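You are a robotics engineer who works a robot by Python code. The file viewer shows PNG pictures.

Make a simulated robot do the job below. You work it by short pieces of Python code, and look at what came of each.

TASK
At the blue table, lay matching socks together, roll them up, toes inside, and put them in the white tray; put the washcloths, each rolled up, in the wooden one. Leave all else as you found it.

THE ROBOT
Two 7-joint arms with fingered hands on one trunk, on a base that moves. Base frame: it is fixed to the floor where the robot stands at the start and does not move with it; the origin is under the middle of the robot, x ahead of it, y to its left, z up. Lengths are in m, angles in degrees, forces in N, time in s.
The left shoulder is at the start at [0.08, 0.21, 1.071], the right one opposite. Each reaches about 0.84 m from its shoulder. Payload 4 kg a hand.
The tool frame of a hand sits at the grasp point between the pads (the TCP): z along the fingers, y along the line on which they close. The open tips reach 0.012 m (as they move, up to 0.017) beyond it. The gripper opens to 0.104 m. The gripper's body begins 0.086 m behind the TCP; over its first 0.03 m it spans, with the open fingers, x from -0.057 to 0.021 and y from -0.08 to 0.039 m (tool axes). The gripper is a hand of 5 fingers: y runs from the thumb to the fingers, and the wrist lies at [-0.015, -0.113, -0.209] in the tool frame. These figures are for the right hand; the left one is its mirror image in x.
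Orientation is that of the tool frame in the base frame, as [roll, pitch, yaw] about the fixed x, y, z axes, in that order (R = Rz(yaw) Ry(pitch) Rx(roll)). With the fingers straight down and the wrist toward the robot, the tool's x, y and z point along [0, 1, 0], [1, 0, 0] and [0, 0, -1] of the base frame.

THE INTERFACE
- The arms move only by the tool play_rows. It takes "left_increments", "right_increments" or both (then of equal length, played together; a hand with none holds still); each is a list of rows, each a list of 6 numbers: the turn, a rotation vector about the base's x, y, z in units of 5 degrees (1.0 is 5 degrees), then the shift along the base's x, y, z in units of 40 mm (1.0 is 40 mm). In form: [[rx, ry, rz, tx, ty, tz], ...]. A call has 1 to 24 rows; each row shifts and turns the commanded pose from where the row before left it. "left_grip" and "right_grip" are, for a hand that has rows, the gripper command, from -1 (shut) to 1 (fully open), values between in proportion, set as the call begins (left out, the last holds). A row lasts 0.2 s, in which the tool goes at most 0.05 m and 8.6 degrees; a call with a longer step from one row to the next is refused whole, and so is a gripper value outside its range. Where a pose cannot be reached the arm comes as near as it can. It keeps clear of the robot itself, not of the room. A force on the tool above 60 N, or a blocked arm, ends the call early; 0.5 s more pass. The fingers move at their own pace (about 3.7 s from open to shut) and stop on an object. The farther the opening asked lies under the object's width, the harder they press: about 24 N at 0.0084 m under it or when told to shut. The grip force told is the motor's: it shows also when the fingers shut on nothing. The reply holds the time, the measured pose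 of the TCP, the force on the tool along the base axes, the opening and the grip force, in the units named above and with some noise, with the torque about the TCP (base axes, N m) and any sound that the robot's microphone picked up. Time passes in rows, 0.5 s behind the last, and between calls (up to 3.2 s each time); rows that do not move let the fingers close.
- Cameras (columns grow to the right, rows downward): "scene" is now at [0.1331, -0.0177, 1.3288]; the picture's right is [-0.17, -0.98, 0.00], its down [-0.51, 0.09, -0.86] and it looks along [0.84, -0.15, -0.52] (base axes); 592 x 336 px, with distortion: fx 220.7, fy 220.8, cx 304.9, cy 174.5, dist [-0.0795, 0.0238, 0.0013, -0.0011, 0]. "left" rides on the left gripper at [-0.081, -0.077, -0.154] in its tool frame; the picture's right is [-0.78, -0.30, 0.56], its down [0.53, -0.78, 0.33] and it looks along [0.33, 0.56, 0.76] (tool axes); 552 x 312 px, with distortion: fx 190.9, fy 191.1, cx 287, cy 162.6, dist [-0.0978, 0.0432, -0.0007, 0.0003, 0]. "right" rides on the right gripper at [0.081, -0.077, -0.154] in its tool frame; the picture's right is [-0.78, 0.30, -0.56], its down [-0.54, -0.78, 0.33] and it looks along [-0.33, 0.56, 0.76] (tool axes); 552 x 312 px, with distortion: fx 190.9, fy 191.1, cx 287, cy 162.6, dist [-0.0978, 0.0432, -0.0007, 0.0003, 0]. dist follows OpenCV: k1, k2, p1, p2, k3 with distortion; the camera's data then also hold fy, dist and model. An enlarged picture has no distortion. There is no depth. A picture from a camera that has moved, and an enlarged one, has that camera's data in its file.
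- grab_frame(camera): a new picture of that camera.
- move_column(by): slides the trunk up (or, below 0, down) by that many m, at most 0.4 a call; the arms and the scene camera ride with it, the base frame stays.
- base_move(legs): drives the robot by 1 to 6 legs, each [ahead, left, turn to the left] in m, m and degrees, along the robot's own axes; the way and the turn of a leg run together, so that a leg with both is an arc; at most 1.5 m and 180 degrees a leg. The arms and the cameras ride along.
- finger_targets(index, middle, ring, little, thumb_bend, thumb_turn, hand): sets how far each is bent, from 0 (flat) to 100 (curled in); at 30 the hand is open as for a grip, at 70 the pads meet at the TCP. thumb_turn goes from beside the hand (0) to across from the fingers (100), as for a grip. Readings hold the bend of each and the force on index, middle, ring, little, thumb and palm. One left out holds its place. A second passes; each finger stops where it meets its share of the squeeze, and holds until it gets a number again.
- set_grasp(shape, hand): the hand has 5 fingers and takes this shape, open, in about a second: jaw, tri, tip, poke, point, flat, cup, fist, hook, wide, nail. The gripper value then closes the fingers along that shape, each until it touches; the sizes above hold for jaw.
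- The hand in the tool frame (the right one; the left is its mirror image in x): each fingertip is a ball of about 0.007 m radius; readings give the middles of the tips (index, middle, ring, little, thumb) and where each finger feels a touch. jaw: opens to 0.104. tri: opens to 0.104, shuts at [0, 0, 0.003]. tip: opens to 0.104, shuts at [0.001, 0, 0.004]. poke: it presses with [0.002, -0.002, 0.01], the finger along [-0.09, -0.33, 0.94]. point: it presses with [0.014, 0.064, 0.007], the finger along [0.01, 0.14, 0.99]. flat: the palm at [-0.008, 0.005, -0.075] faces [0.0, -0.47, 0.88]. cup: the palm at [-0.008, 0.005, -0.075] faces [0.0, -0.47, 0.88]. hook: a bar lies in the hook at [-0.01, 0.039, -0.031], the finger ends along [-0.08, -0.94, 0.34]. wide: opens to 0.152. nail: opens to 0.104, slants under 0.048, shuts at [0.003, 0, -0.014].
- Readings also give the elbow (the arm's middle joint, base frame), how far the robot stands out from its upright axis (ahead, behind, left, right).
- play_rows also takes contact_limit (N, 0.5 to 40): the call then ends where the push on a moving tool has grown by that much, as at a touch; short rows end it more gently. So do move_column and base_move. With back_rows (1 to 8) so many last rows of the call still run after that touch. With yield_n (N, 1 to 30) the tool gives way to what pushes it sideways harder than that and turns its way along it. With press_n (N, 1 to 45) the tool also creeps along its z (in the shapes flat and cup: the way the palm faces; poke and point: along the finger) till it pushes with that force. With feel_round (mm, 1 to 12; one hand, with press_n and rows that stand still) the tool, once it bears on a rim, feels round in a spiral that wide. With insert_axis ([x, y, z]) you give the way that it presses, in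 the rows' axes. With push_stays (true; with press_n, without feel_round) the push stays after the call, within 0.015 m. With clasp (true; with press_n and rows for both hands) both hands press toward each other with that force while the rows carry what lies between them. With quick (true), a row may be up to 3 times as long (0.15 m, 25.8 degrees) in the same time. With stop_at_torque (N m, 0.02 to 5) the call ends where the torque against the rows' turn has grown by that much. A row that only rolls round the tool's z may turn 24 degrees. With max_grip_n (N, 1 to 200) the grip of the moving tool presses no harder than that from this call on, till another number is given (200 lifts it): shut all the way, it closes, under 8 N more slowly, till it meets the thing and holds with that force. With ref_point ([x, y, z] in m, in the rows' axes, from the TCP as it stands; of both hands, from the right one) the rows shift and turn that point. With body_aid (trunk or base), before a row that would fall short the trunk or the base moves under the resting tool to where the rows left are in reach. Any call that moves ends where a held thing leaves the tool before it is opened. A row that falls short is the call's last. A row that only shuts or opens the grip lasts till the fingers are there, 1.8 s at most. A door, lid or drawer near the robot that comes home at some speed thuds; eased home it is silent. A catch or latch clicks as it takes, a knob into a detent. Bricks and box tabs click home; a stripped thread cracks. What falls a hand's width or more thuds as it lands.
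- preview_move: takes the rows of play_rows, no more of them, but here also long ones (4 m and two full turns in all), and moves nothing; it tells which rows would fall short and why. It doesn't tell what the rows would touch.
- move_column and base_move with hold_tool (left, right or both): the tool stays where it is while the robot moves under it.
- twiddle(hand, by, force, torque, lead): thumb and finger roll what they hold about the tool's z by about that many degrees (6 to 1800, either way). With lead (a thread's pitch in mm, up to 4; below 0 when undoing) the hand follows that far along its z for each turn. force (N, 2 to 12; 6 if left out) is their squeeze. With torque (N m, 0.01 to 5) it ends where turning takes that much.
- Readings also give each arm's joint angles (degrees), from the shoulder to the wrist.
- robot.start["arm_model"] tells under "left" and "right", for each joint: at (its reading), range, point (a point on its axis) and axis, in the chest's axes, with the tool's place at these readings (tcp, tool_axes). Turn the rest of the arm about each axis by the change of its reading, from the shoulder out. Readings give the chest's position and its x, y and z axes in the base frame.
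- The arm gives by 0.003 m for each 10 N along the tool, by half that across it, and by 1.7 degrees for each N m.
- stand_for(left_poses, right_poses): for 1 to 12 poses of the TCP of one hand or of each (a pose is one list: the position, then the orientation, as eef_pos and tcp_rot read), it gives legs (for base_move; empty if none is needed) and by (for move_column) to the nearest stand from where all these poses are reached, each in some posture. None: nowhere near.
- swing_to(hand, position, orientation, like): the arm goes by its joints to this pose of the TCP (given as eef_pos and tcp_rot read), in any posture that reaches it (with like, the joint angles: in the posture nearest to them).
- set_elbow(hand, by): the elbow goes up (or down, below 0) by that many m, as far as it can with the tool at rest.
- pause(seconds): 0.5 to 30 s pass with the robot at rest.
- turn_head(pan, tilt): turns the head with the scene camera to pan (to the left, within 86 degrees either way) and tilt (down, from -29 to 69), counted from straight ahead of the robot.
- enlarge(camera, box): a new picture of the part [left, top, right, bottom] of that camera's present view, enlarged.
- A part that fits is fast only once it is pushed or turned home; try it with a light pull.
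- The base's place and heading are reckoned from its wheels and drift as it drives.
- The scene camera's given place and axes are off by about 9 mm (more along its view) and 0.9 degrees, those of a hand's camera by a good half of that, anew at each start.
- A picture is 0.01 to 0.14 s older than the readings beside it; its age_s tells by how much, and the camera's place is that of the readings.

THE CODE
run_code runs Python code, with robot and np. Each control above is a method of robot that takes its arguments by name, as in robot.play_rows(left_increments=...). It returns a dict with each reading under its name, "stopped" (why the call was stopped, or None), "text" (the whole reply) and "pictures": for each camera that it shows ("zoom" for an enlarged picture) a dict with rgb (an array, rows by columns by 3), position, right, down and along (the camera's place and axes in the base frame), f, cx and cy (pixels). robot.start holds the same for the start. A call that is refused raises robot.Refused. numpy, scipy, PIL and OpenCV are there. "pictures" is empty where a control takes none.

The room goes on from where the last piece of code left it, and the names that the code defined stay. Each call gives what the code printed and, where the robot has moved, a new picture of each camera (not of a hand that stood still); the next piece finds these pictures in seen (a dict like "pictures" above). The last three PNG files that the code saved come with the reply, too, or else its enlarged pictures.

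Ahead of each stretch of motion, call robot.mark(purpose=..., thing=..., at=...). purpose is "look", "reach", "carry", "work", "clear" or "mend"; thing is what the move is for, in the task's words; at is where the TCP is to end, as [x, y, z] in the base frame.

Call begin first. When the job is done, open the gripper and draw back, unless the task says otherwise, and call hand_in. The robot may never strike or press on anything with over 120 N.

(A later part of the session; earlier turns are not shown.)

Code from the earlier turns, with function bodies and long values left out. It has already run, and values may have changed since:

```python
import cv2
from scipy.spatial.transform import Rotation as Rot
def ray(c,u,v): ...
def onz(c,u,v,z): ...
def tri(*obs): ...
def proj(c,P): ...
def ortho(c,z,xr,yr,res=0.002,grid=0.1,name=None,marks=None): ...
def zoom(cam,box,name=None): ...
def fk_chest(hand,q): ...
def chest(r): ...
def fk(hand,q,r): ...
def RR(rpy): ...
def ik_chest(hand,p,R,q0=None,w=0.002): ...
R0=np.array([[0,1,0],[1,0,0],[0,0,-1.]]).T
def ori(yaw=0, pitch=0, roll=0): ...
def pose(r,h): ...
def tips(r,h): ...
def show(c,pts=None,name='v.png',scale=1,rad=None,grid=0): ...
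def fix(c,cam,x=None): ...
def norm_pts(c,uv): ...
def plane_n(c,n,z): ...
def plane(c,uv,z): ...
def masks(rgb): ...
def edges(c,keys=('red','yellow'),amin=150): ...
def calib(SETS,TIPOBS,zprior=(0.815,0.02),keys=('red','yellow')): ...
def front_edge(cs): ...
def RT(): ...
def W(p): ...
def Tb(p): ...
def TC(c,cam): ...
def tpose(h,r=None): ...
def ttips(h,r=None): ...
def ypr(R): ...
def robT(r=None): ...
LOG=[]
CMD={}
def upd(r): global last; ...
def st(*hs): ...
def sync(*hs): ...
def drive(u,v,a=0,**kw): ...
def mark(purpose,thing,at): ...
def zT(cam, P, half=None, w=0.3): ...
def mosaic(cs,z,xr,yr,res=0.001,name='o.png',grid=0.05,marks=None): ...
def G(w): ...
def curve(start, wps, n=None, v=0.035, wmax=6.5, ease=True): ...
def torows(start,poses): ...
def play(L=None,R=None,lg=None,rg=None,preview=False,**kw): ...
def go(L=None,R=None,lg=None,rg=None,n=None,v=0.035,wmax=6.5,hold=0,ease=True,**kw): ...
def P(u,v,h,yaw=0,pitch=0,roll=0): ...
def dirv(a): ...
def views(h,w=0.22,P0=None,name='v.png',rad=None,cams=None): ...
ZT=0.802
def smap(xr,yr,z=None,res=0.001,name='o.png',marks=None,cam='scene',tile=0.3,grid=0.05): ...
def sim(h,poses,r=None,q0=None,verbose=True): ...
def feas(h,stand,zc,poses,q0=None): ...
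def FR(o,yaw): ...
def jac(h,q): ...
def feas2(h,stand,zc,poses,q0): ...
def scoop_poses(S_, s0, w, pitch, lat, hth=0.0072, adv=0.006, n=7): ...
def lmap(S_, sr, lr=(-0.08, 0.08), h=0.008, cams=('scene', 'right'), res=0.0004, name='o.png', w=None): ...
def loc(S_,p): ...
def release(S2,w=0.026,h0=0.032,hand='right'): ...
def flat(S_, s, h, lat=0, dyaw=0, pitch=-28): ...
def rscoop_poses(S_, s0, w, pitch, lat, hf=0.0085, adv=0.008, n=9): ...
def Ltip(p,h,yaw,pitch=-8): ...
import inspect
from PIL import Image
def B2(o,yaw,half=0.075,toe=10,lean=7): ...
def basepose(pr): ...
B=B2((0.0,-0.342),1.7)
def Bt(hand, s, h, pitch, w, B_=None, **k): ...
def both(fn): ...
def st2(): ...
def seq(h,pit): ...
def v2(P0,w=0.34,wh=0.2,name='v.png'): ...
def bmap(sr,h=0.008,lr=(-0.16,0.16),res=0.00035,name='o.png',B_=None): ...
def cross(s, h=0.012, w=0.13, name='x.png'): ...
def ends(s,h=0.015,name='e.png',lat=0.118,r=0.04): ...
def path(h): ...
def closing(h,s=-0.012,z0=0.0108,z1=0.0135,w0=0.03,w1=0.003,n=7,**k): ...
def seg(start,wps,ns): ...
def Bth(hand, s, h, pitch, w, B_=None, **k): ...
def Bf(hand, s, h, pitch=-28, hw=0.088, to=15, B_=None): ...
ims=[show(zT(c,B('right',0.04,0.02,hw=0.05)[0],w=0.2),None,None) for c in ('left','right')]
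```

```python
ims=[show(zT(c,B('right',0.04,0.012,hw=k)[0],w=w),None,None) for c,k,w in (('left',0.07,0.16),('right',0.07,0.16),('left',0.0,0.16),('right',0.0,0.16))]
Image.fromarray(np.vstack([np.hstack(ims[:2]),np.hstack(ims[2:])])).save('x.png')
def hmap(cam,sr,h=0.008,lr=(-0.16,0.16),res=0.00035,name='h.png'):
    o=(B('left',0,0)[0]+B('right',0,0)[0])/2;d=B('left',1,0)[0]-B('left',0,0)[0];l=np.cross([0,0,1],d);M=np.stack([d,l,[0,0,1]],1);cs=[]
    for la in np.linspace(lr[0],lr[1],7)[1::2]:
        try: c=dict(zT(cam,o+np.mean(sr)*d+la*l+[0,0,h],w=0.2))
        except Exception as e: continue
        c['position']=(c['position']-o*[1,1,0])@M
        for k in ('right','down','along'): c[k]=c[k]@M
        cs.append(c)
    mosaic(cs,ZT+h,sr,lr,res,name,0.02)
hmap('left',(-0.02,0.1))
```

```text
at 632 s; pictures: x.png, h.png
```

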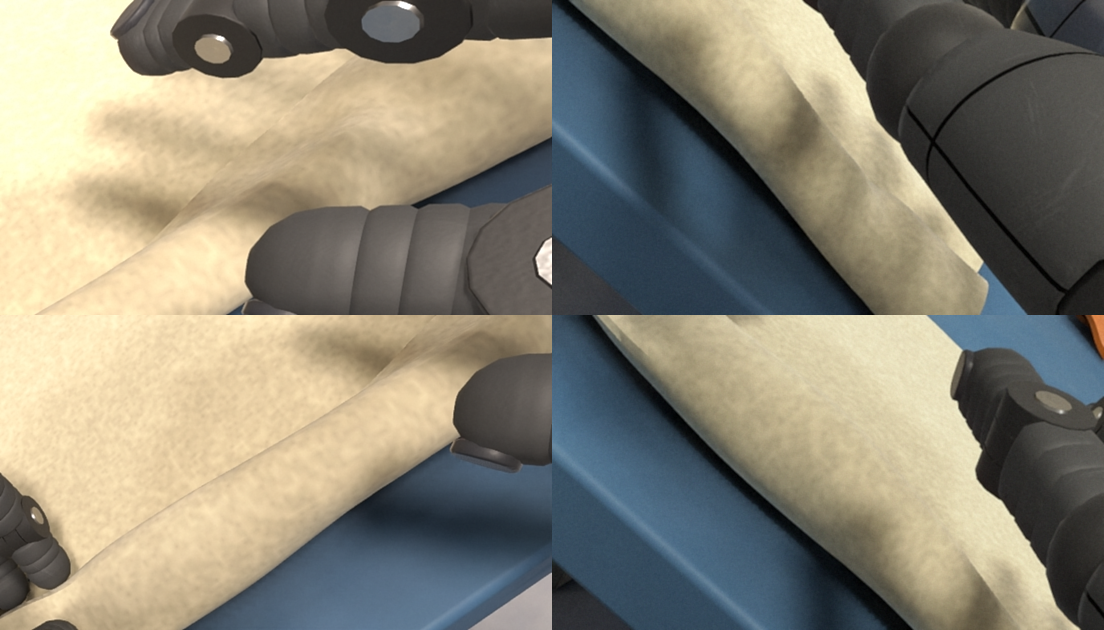

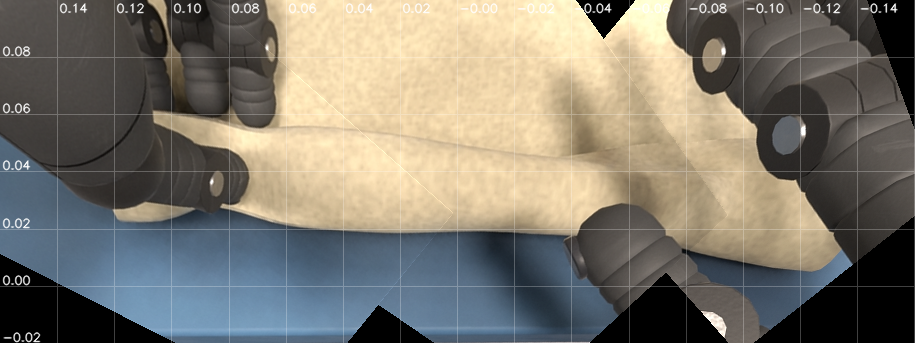

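```python
mark('mend','cream washcloth',Bt('right',0.06,0.0125,-4,0.043)[0])
go(R=[B('right',0.005,0.06,-14,hw=0.08)],v=0.02)
upd(robot.set_grasp(shape='jaw',hand='right'));sync('right')
go(R=[B('right',0.025,0.05,-8,hw=0.078),Bt('right',0.061,0.03,-5,0.045,hw=0.077),Bt('right',0.061,0.0128,-5,0.045,hw=0.077)],rg=G(0.045),n=12);st2()
cross(0.035,0.012);bmap((-0.03,0.1),h=0.008)
```

```text
left p [ 0.0437 -0.2643  0.8216] ypr [-8.2  0.2 -7. ] w 0.0127 gf 1.0 F [-0.6, -1.4, 0.1] ff [0.0, 0.0, 0.0, 0.1, 0.0, 0.0] elb [-0.3  -0.07  0.91] q [36, 16, -61, 102, 8, -73, 22] tipz [0.0178 0.0139 0.0161 0.027  0.0168]
right p [ 0.0338 -0.4178  0.8168] ypr [11.5 -4.8  6.1] w 0.0448 gf 0.0 F [-0.5, -1.1, -0.6] ff [0.1, 0.0, 0.0, 0.0, 0.0, 0.0] elb [-0.35 -0.56  0.9 ] q [34, 2, -49, 107, 2, -66, 8] tipz [0.0138 0.0118 0.0146 0.0244 0.0091]
at 638 s; pictures: scene, right, x.png, o.png
```

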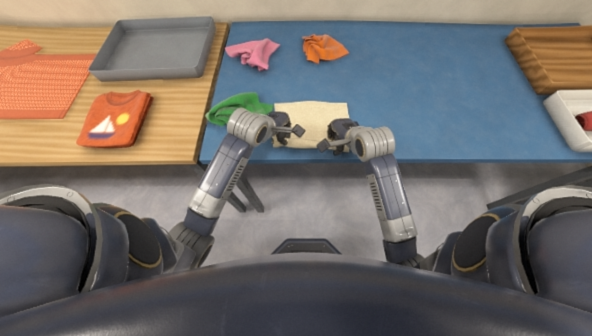

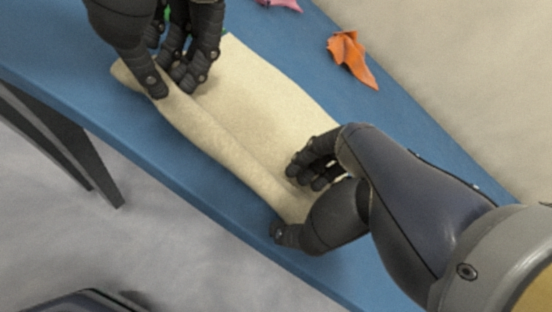

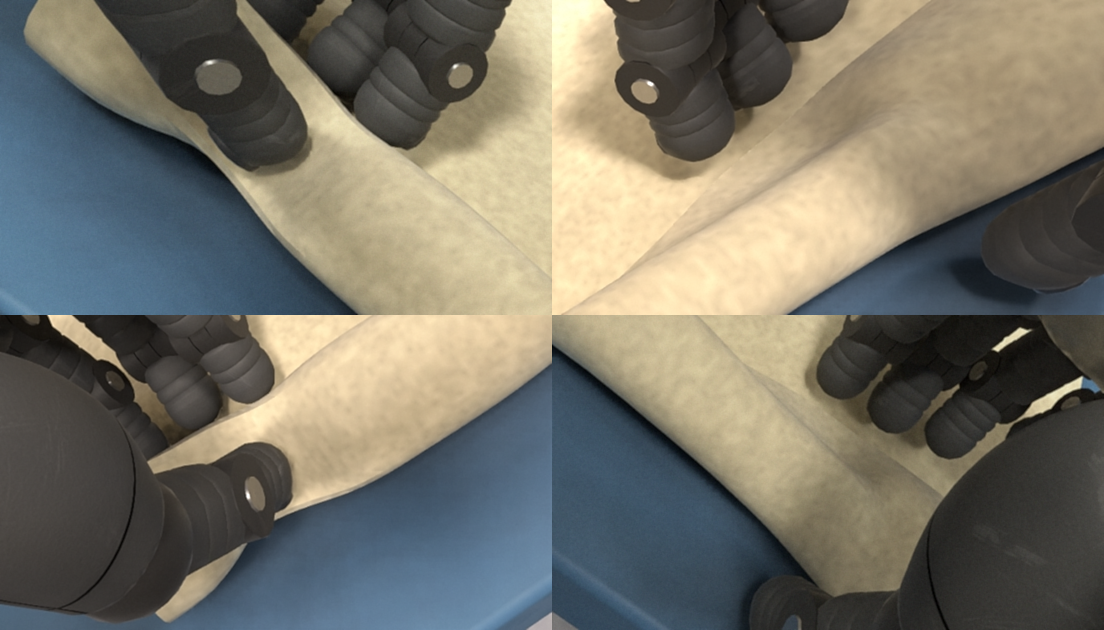

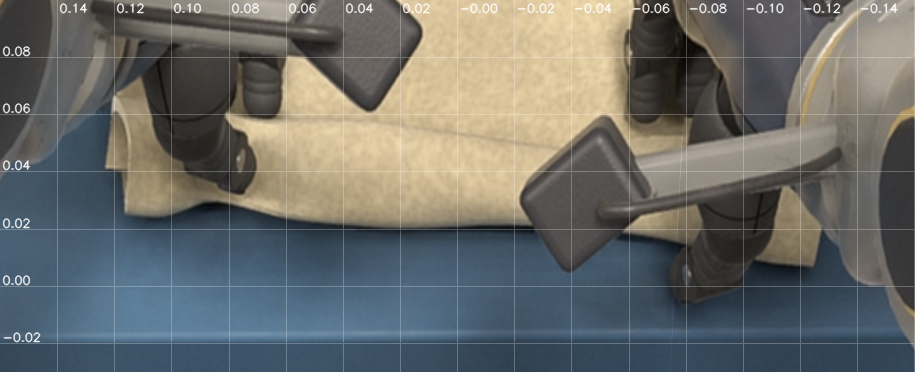

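```python
rows=[(0.057,0.0125,-5,0.040),(0.053,0.0125,-5,0.035),(0.049,0.0125,-4,0.029),(0.046,0.0125,-2,0.024),(0.045,0.014,0,0.018),(0.046,0.017,3,0.013),(0.047,0.02,5,0.007),(0.047,0.021,6,0.003),(0.047,0.021,6,0.002),(0.047,0.021,6,0.002)]
Lr=curve(CMD['left'],[B('left',0.046,0.023,6,hw=0.077)],10)
play(R=[Bt('right',s,z,p,w,hw=0.077) for s,z,p,w in rows],L=Lr,lg=-1,rg=-1,max_grip_n=8);st2()
cross(0.04,0.018);bmap((-0.03,0.1),h=0.012);ends(0.04,0.018)
```

```text
left p [ 0.0437 -0.2642  0.824 ] ypr [-8.3  5.7 -7.9] w 0.0077 gf 8.3 F [-0.9, -1.9, 1.1] ff [0.1, 0.1, 0.0, 0.1, 0.0, 0.0] elb [-0.28 -0.06  0.92] q [32, 22, -59, 100, 14, -79, 25] tipz [0.0172 0.0165 0.0178 0.0282 0.0209]
right p [ 0.0417 -0.4182  0.8276] ypr [11.5  5.8  7.8] w 0.0 gf 7.9 F [-1.0, 0.0, 0.9] ff [0.1, 0.0, 0.0, 0.1, 0.0, 0.0] elb [-0.28 -0.61  0.91] q [31, 18, -52, 102, 13, -81, 18] tipz [0.0216 0.0186 0.022  0.0312 0.0231]
at 640 s; pictures: scene, right, left, x.png, o.png, e.png
```

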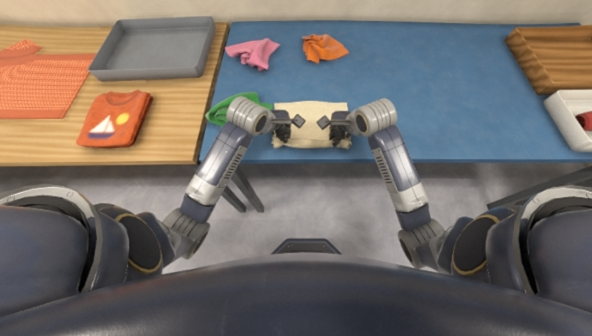

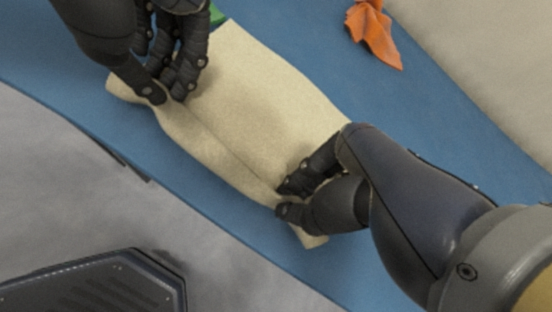

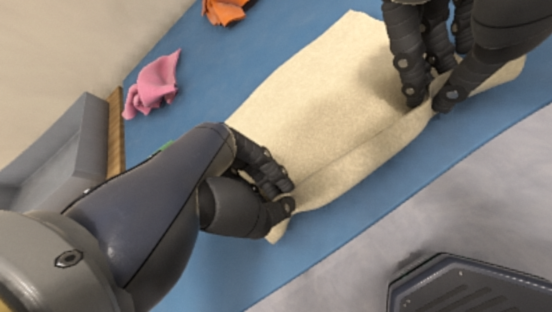

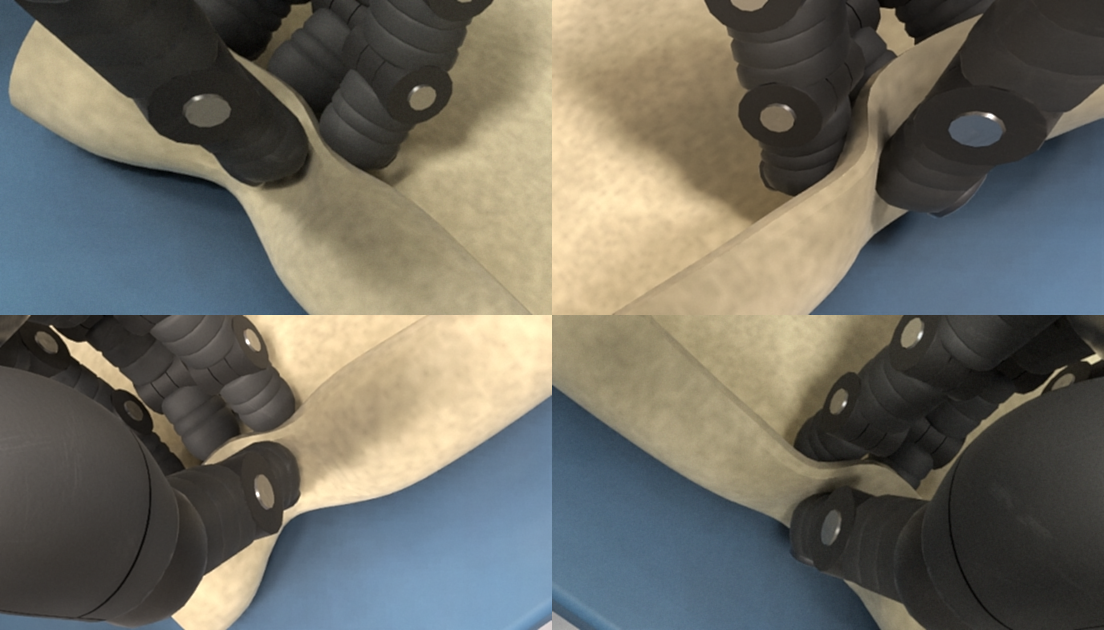

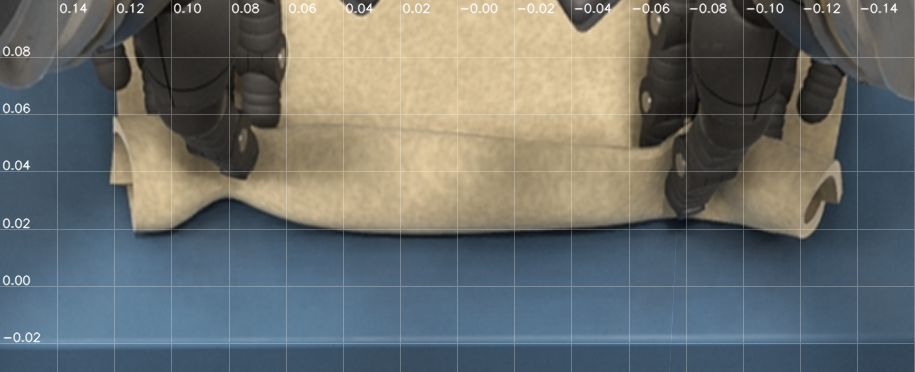

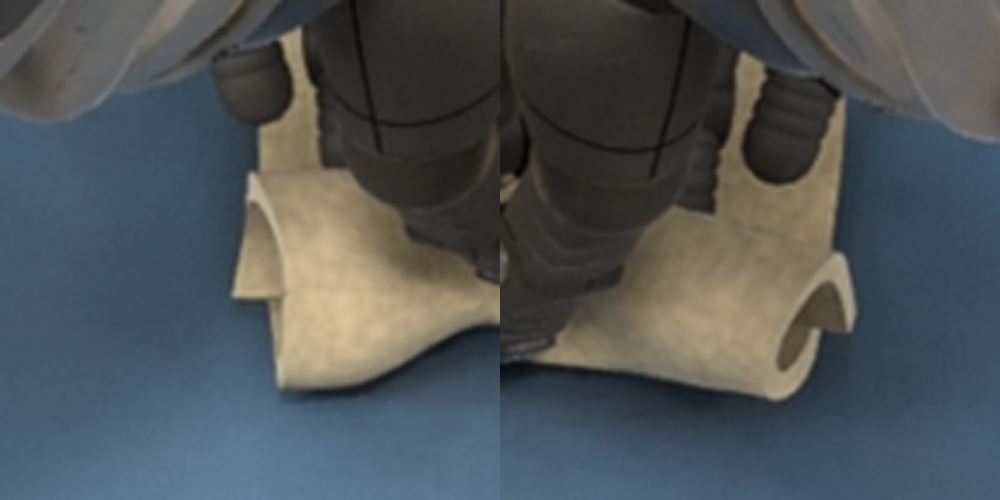

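```python
mark('work','cream washcloth',B('right',0.08,0.026,50)[0])
go(**both(lambda h:[B(h,0.05,0.036,22,hw=0.0775),B(h,0.062,0.037,40,hw=0.078),B(h,0.075,0.029,49,hw=0.078),B(h,0.083,0.025,52,hw=0.078)]),v=0.01,wmax=7);st2()
cross(0.07,0.02);bmap((0.0,0.26),h=0.012,res=0.0004);ends(0.07,0.018)
```

```text
left p [ 0.0805 -0.2629  0.8273] ypr [-14.4  50.9 -19.7] w 0.0067 gf 7.8 F [-1.4, -2.1, 4.6] ff [0.0, 0.0, 0.1, 0.1, 0.1, 0.0] elb [-0.11 -0.1   1.03] q [4, 58, -42, 38, 51, -99, 19] tipz [0.0174 0.0154 0.0145 0.017  0.0291]
right p [ 0.0854 -0.4175  0.827 ] ypr [17.8 51.1 19.5] w 0.0 gf 7.7 F [-1.9, 1.0, 0.7] ff [0.0, 0.1, 0.0, 0.0, 0.0, 0.1] elb [-0.1  -0.58  1.02] q [5, 58, -37, 38, 47, -101, 16] tipz [0.0213 0.0167 0.0197 0.022  0.0319]
at 643 s; pictures: scene, right, left, x.png, o.png, e.png
```

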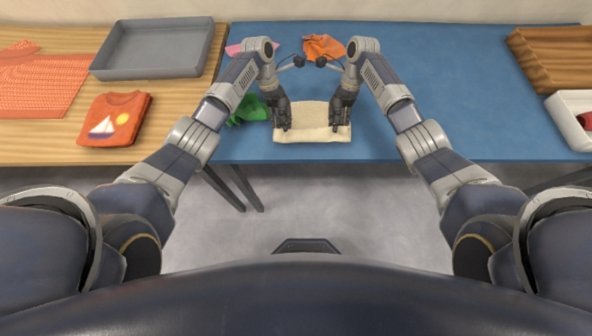

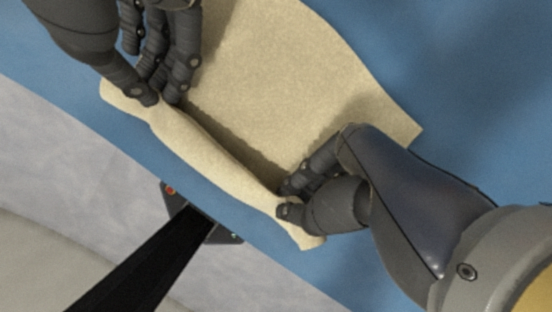

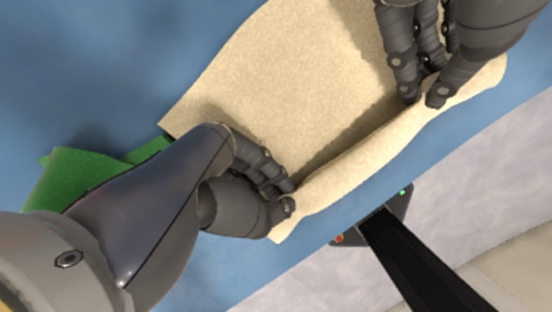

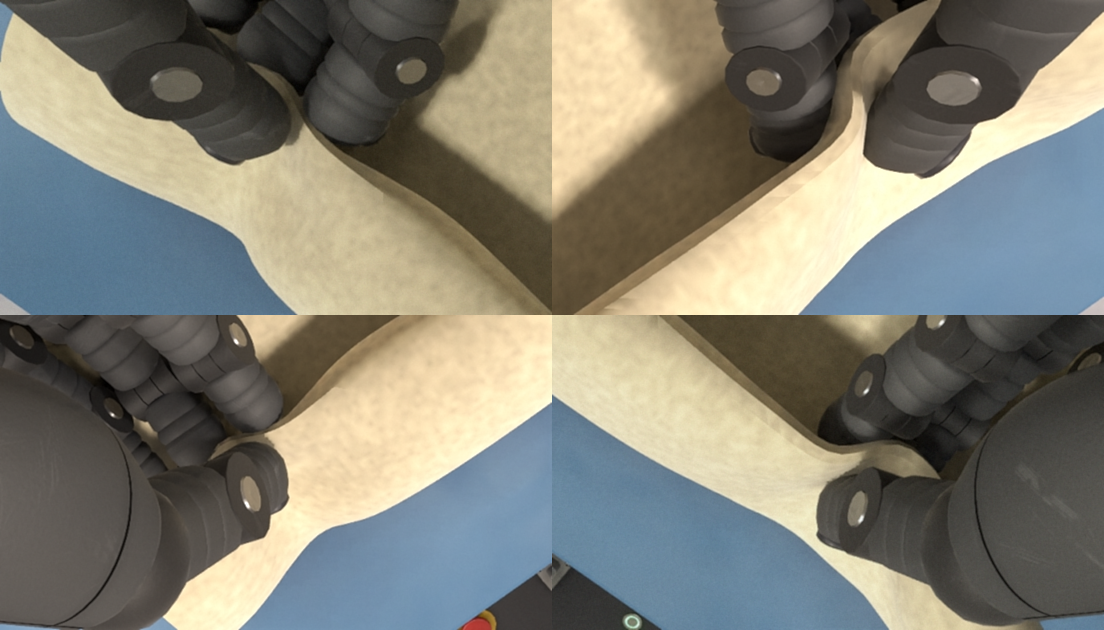

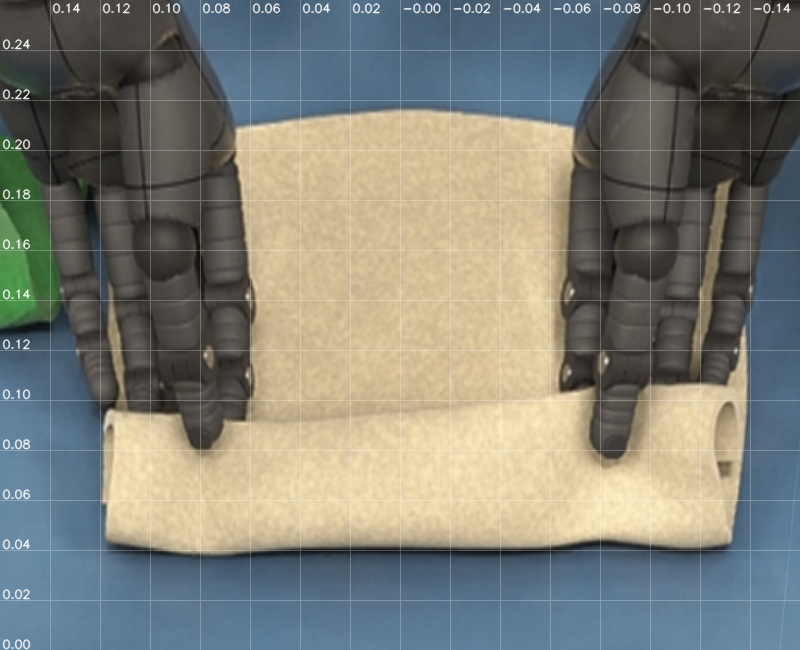

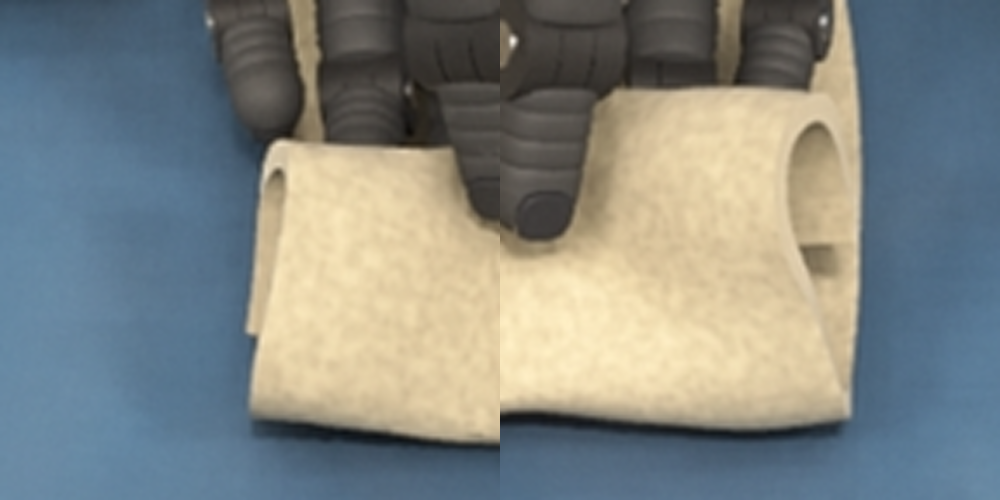

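```python
go(L=[B('left',0.06,0.027,52,hw=0.078)],R=[B('right',0.054,0.026,52,hw=0.078)],n=5)
bmap((-0.02,0.12),h=0.012,name='o0.png')
h='left'
rel=[(0.064,0.021,51,0.011),(0.069,0.022,50,0.016),(0.076,0.023,48,0.021),(0.083,0.025,45,0.026),(0.089,0.031,40,0.03),(0.091,0.043,34,0.03),(0.088,0.058,27,0.03)]
Lr=[Bt(h,s,z,p,w,hw=0.078) for s,z,p,w in rel]
Lr+=curve(Lr[-1],[B(h,0.04,0.07,0,hw=0.08),Bf(h,-0.045,0.11,-20)],v=0.025,wmax=7.5,ease=False)
play(L=Lr,lg=G(0.05))
upd(robot.set_grasp(shape='flat',hand='left'));sync('left');st2()
hmap('right',(-0.02,0.12),h=0.012);bmap((-0.02,0.12),h=0.012)
```

```text
left p [-0.0298 -0.2694  0.8395] ypr [-13.4 -20.   -0.2] w 0.096 gf 0.1 F [0.4, -0.8, -1.6] ff [0.1, 0.0, 0.0, 0.0, 0.0, 0.1] elb [-0.5  -0.2   0.94] q [30, -29, -40, 120, -4, -41, -16] tipz [0.0875 0.0892 0.0839 0.0903 0.099 ]
right p [ 0.0566 -0.4188  0.8275] ypr [17.7 51.1 19.3] w 0.0 gf 8.7 F [-1.0, 0.5, 1.0] ff [0.0, 0.0, 0.0, 0.0, 0.1, 0.0] elb [-0.12 -0.59  1.  ] q [8, 52, -38, 50, 46, -105, 20] tipz [0.0218 0.0173 0.0202 0.0226 0.0324]
at 649 s; pictures: scene, right, left, o0.png, h.png, o.png
```

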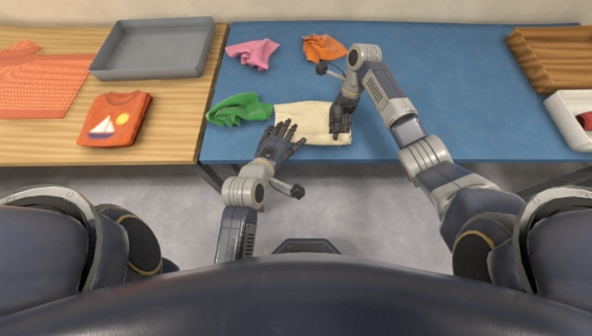

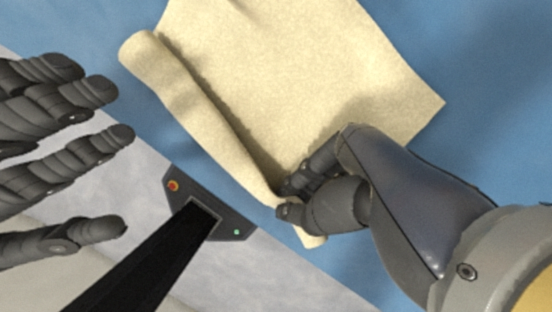

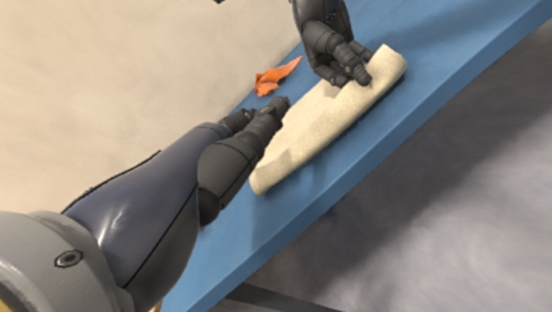

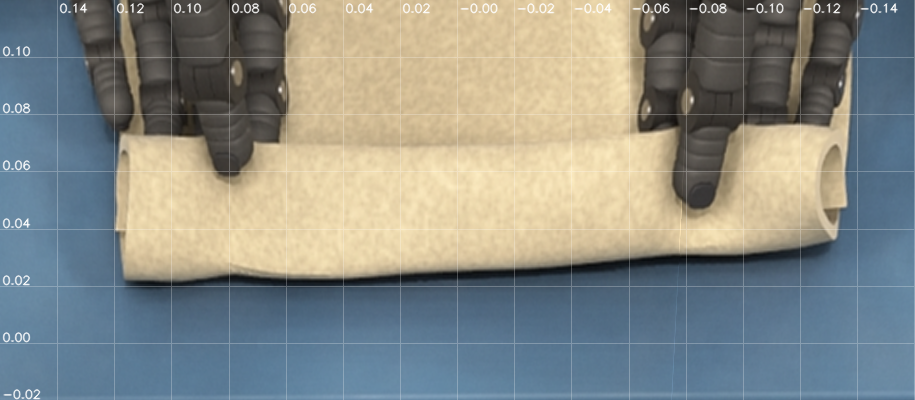

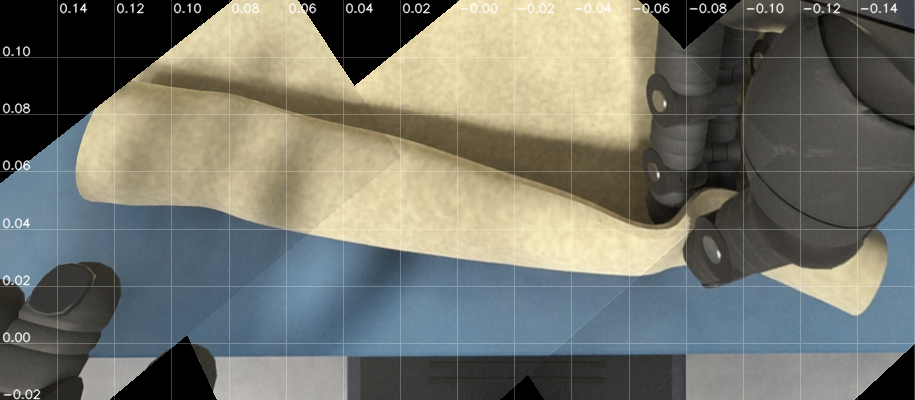

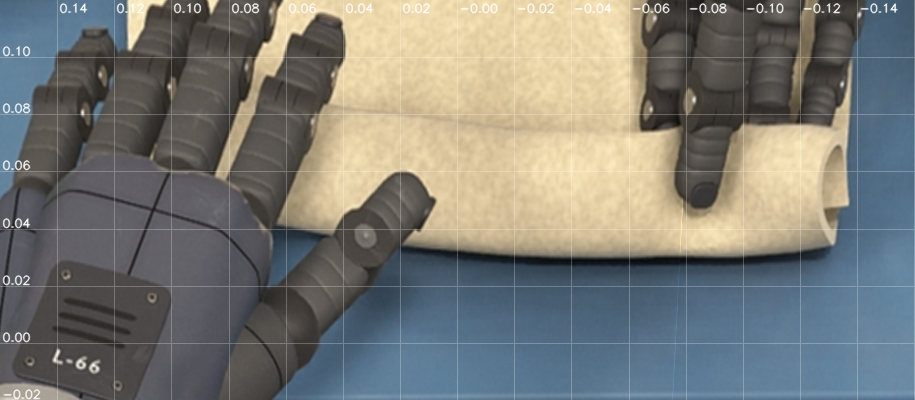

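```python
go(L=[Bf('left',-0.028,0.06,-25),Bf('left',-0.023,0.031,-28)],v=0.016)
st('left')
h='right'
rel=[(0.058,0.021,51,0.005),(0.063,0.022,50,0.011),(0.071,0.023,48,0.016),(0.08,0.024,45,0.022),(0.089,0.027,41,0.027),(0.096,0.034,36,0.03),(0.098,0.046,31,0.03),(0.094,0.06,25,0.03)]
Rr=[Bt(h,s,z,p,w,hw=0.078) for s,z,p,w in rel]
Rr+=curve(Rr[-1],[B(h,0.045,0.07,0,hw=0.082),Bf(h,-0.045,0.11,-20)],v=0.025,wmax=7.5,ease=False)
play(R=Rr,rg=G(0.05))
upd(robot.set_grasp(shape='flat',hand='right'));sync('right');st2()
bmap((-0.02,0.26),h=0.012,res=0.0004)
ims=[show(zT(c,B(t,0.06,0.02,hw=0.06)[0],w=0.2),None,None) for c,t in (('right','left'),('left','right'))]
Image.fromarray(np.hstack(ims)).save('x.png')
```

```text
left p [ 0.0033 -0.2689  0.7646] ypr [-13.5 -27.9   0.3] w 0.096 gf 0.0 F [-0.1, -2.0, 0.1] ff [0.1, 0.0, 0.0, 0.1, 0.1, 0.0] elb [-0.48 -0.18  0.93] q [20, -24, -29, 100, 8, -16, -22] tipz [0.0293 0.0292 0.0303 0.0305 0.0301]
left p [ 0.0027 -0.2689  0.7646] ypr [-13.5 -27.8   0.3] w 0.096 gf 0.1 F [-0.5, -0.7, -0.8] ff [0.1, 0.0, 0.0, 0.0, 0.0, 0.0] elb [-0.48 -0.18  0.93] q [21, -24, -30, 100, 8, -16, -22] tipz [0.0291 0.0291 0.0302 0.0304 0.03  ]
right p [-0.025  -0.4176  0.8398] ypr [ 16.5 -19.9   0.1] w 0.096 gf 0.0 F [-1.3, 0.3, -0.2] ff [0.0, 0.0, 0.0, 0.0, 0.0, 0.1] elb [-0.49 -0.49  0.94] q [30, -29, -36, 121, 2, -42, -22] tipz [0.0913 0.0863 0.0877 0.0915 0.0997]
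at 655 s; pictures: scene, right, left, o.png, x.png
```

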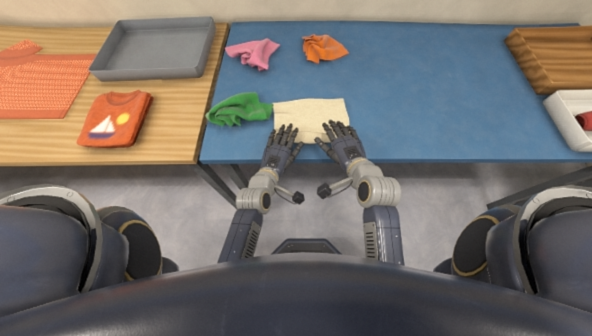

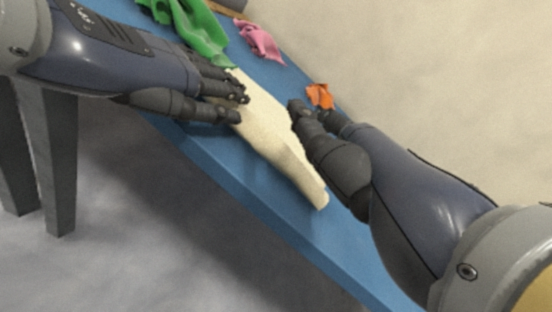

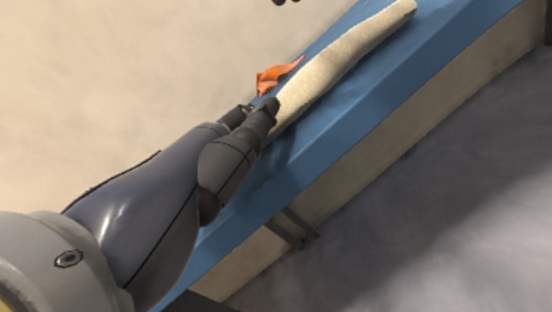

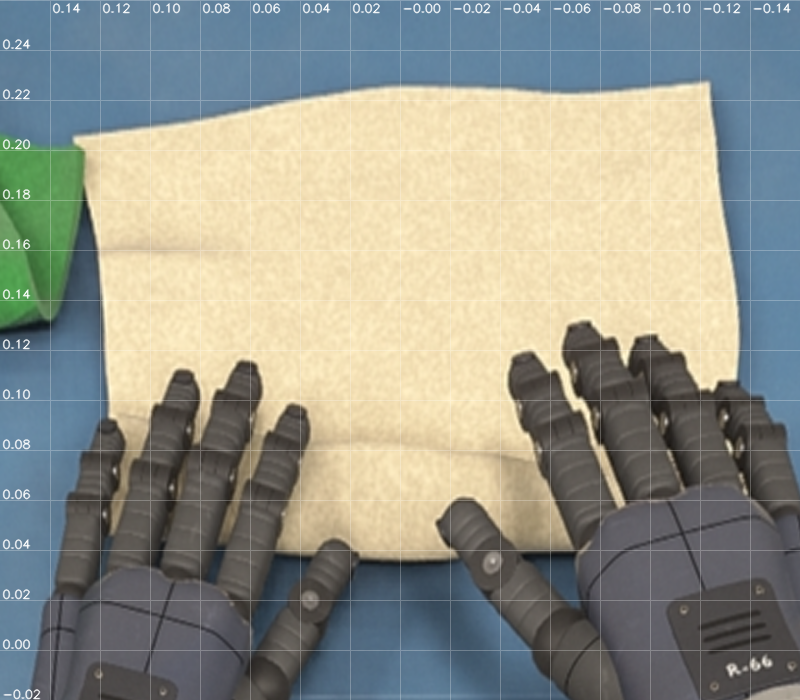

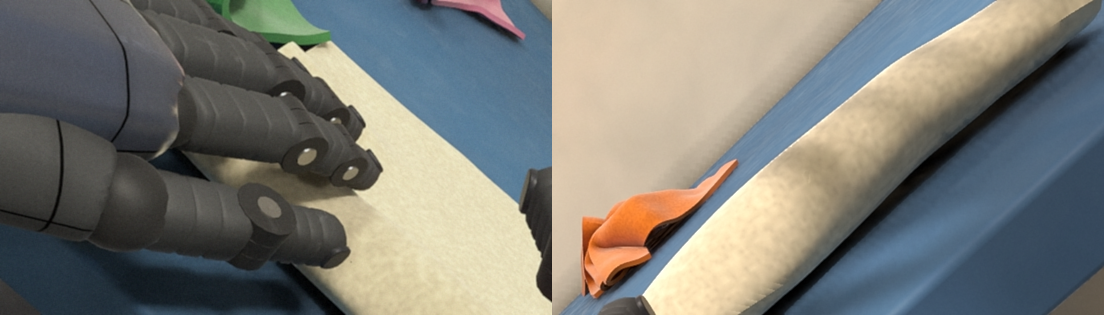

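```python
cs=[zT(c,B(t,0.055,0.012,hw=k)[0],w=w) for c,t,k,w in (('right','right',0.085,0.15),('left','right',0.085,0.15),('right','left',0.07,0.15),('scene','right',0.03,0.2))]
ims=[cv2.resize(show(c,None,None),(552,312)) for c in cs]
Image.fromarray(np.vstack([np.hstack(ims[:2]),np.hstack(ims[2:])])).save('x.png')
def bloc(p):
    o=(B('left',0,0)[0]+B('right',0,0)[0])/2;d=B('left',1,0)[0]-B('left',0,0)[0];l=np.cross([0,0,1],d);q=np.array(p)-o;return np.array([q@d,q@l,q[2]]).round(4)
for c in cs[:3]: print(bloc(c['position']))
```

```text
[-0.1696 -0.0274  0.1541]
[-0.1481  0.028   0.0585]
[-0.1696 -0.0274  0.1541]
at 655 s; pictures: x.png
```

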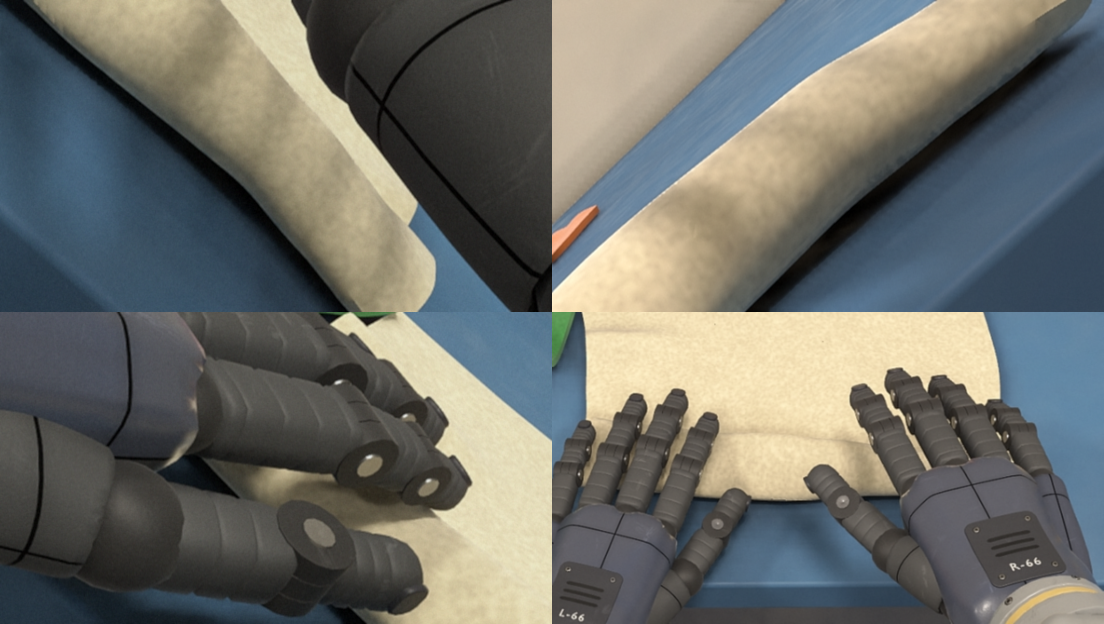

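```python
def at_s(c,u,v,s):
    a=bloc(c['position']);p=onz(c,u,v,ZT);b=bloc(p);t=(s-a[0])/(b[0]-a[0]);return (a+t*(b-a)).round(4)
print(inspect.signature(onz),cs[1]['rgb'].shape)
for u,v in ((10,270),(100,197),(270,72),(380,5)): print(at_s(cs[1],u,v,0.06))
for u,v in ((170,20),(260,120),(380,220)): print(at_s(cs[0],u,v,0.065))
```

```text
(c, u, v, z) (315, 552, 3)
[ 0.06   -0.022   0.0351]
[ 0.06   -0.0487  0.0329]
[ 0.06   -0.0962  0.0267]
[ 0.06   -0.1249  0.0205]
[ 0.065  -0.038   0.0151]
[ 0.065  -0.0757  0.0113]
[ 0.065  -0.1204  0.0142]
at 655 s; pictures: none, as the robot has not moved
```

```python
def Bf(hand,s,h,pitch=-28,hw=0.088,to=15,tilt=0,B_=None):
    # flat hand: palm point at (s,h); toe-in about the vertical; tilt raises the thumb side
    B_=B_ or B;k=1 if hand=='right' else -1
    p,R0_=B_(hand,s,h,0,hw=hw,to=0,le=0);E=lambda a,x:Rot.from_euler(a,x,degrees=True).as_matrix()
    R=R0_@R0.T@E('z',k*to)@E('x',k*tilt)@E('y',pitch)@R0
    return (p-R@np.array([-0.008*k,0.005,-0.075]),R)
mark('work','cream washcloth',Bf('right',0.21,0.035)[0])
go(R=[Bf('right',-0.033,0.06,-25,tilt=3),Bf('right',-0.03,0.028,-28,tilt=5)],L=[Bf('left',-0.023,0.0275,-28,tilt=5)],v=0.016)
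go(R=[Bf('right',0.05,0.029,-28,tilt=5)],L=[Bf('left',0.047,0.029,-28,tilt=5)],v=0.014);st2()
bmap((0.0,0.26),h=0.012,res=0.0004)
cs=[zT(c,B(t,0.1,0.012,hw=k)[0],w=w) for c,t,k,w in (('right','left',0.04,0.22),('left','right',0.04,0.22))]
Image.fromarray(np.hstack([show(c,None,None) for c in cs])).save('x.png')
```

```text
left p [ 0.0722 -0.2733  0.7626] ypr [-10.7 -27.7  -5.3] w 0.096 gf 0.0 F [-1.2, -1.0, -1.6] ff [0.0, 0.1, 0.1, 0.1, 0.1, 0.1] elb [-0.41 -0.15  0.9 ] q [25, -8, -38, 91, 7, -20, -8] tipz [0.028  0.026  0.0252 0.0234 0.0314]
right p [ 0.0782 -0.4063  0.7633] ypr [ 14.3 -27.8   5.5] w 0.0 gf 0.1 F [-1.6, -0.4, 0.2] ff [0.1, 0.0, 0.1, 0.0, 0.1, 0.0] elb [-0.4  -0.54  0.9 ] q [22, -8, -31, 91, 19, -21, -20] tipz [0.0283 0.0269 0.0258 0.0233 0.0327]
at 660 s; pictures: scene, right, left, o.png, x.png
```

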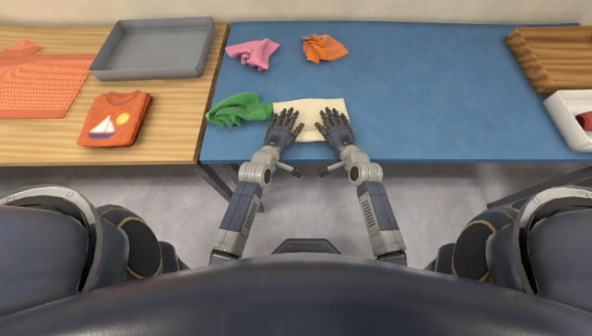

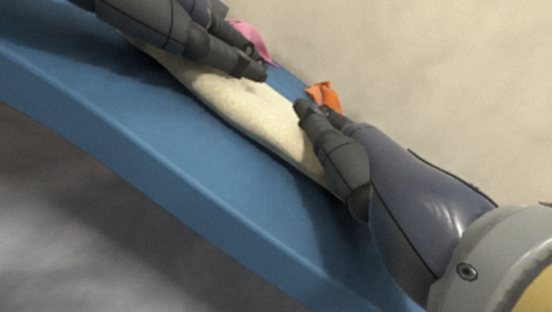

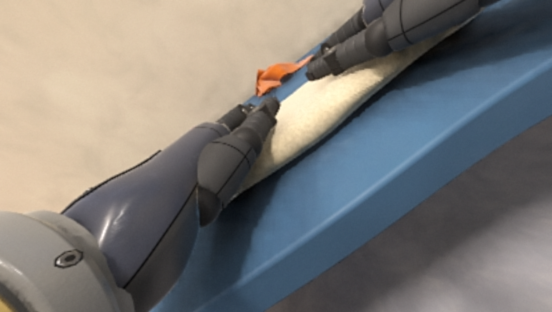

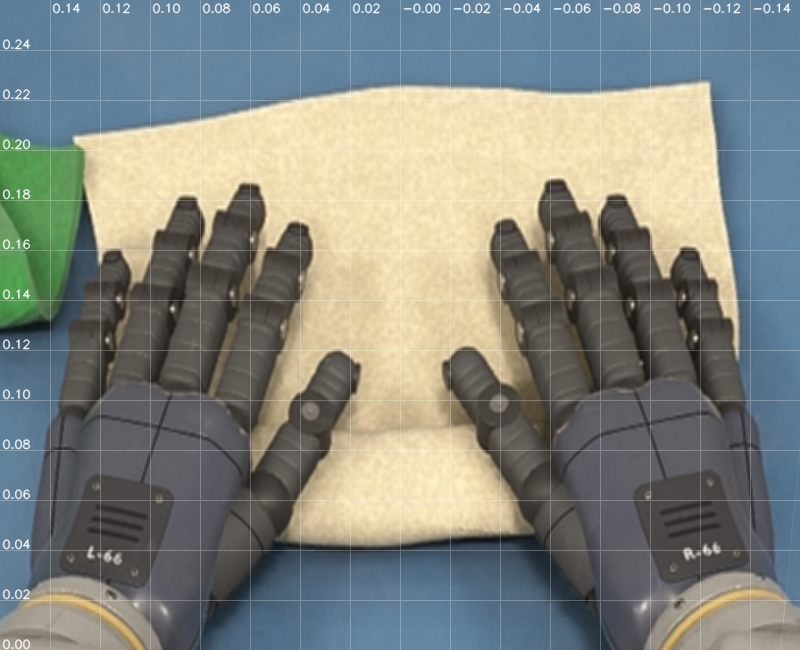

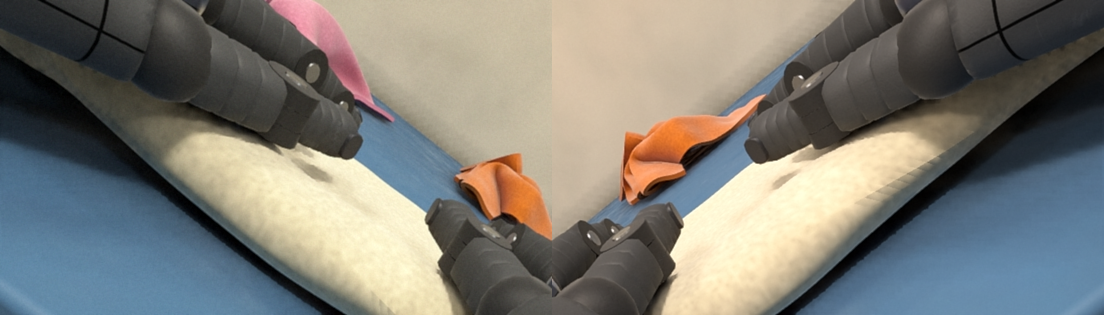

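```python
mark('mend','cream washcloth',B('right',0.06,0.06,-12)[0])
go(**both(lambda h:[Bf(h,0.045,0.06,-26,tilt=5),B(h,0.045,0.05,-15,hw=0.078)]),v=0.025)
upd(robot.set_grasp(shape='jaw',hand='left'));upd(robot.set_grasp(shape='jaw',hand='right'));sync();st2()
bmap((0.0,0.14),h=0.01);hmap('right',(0,0.14),h=0.012)
```

```text
left p [ 0.0436 -0.2628  0.8514] ypr [ -8.9 -14.8  -4.2] w 0.1037 gf 0.1 F [1.2, -2.8, 0.0] ff [0.0, 0.1, 0.0, 0.0, 0.1, 0.0] elb [-0.38 -0.13  0.9 ] q [26, -1, -44, 111, -4, -58, 9] tipz [0.0618 0.0598 0.0628 0.0794 0.0326]
right p [ 0.0478 -0.4189  0.852 ] ypr [ 12.2 -14.8   4.3] w 0.0972 gf 0.0 F [-0.4, 1.2, 0.1] ff [0.1, 0.0, 0.0, 0.0, 0.0, 0.1] elb [-0.37 -0.55  0.9 ] q [24, -2, -37, 112, 0, -59, 4] tipz [0.0631 0.0612 0.0669 0.0829 0.033 ]
at 663 s; pictures: scene, right, left, o.png, h.png
```

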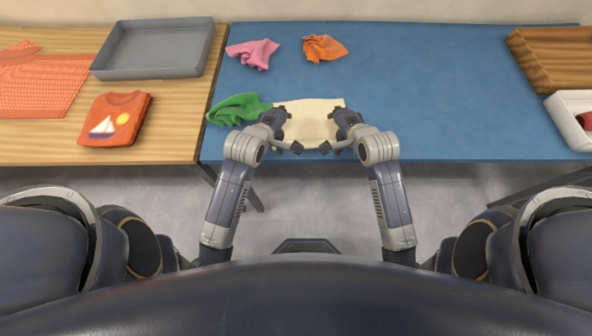

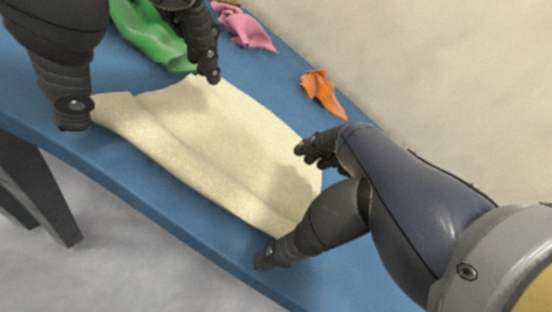

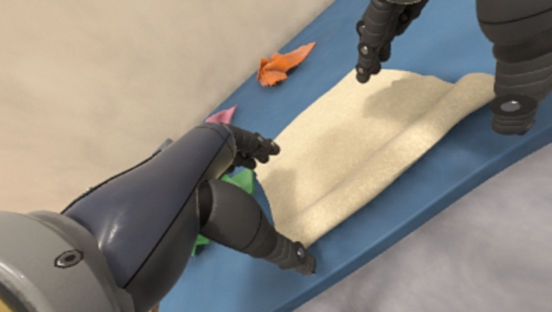

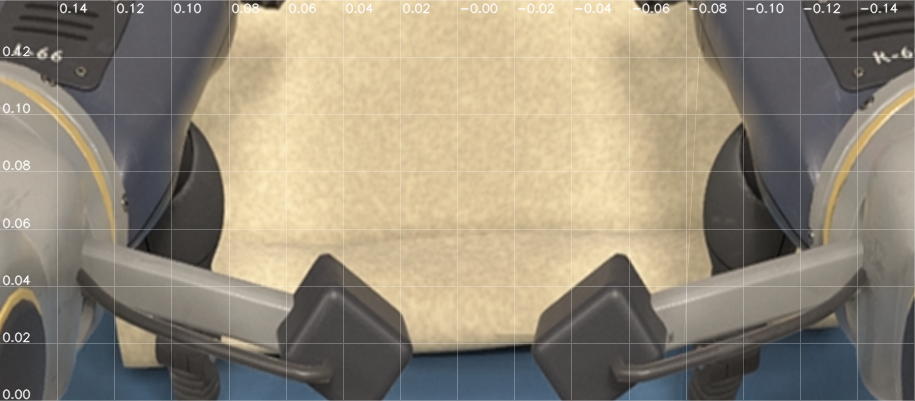

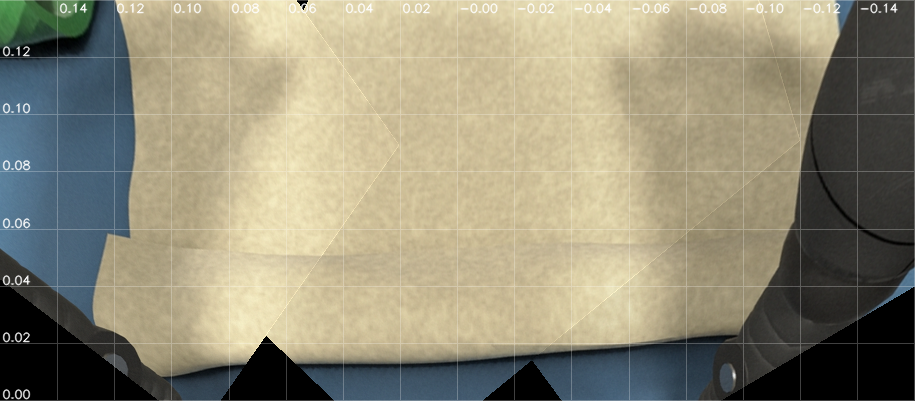

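```python
mark('work','cream washcloth',B('right',0.045,0.025,6)[0])
sf={'left':0.065,'right':0.070};dz={'left':-0.0005,'right':0.0}
go(**both(lambda h:[Bt(h,sf[h]+0.012,0.04,-8,0.07,hw=0.077),Bt(h,sf[h],0.028,-5,0.046,hw=0.077),Bt(h,sf[h],0.0128+dz[h],-5,0.046,hw=0.077)]),lg=G(0.046),rg=G(0.046),n=13);st2()
cross(0.04,0.012)
```

```text
left p [ 0.0321 -0.2638  0.8158] ypr [-8.2 -4.8 -6. ] w 0.0458 gf 0.1 F [0.3, 0.6, 0.9] ff [0.0, 0.0, 0.0, 0.1, 0.0, 0.0] elb [-0.36 -0.12  0.9 ] q [24, 3, -44, 106, 0, -66, 12] tipz [0.0137 0.011  0.014  0.0236 0.0083]
right p [ 0.0416 -0.4174  0.8167] ypr [11.6 -5.2  6.2] w 0.0449 gf 0.1 F [-1.4, 0.2, 0.7] ff [0.0, 0.0, 0.0, 0.0, 0.0, 0.0] elb [-0.35 -0.56  0.9 ] q [22, 3, -38, 106, 3, -66, 7] tipz [0.0138 0.0122 0.0144 0.0245 0.0082]
at 666 s; pictures: scene, right, left, x.png
```

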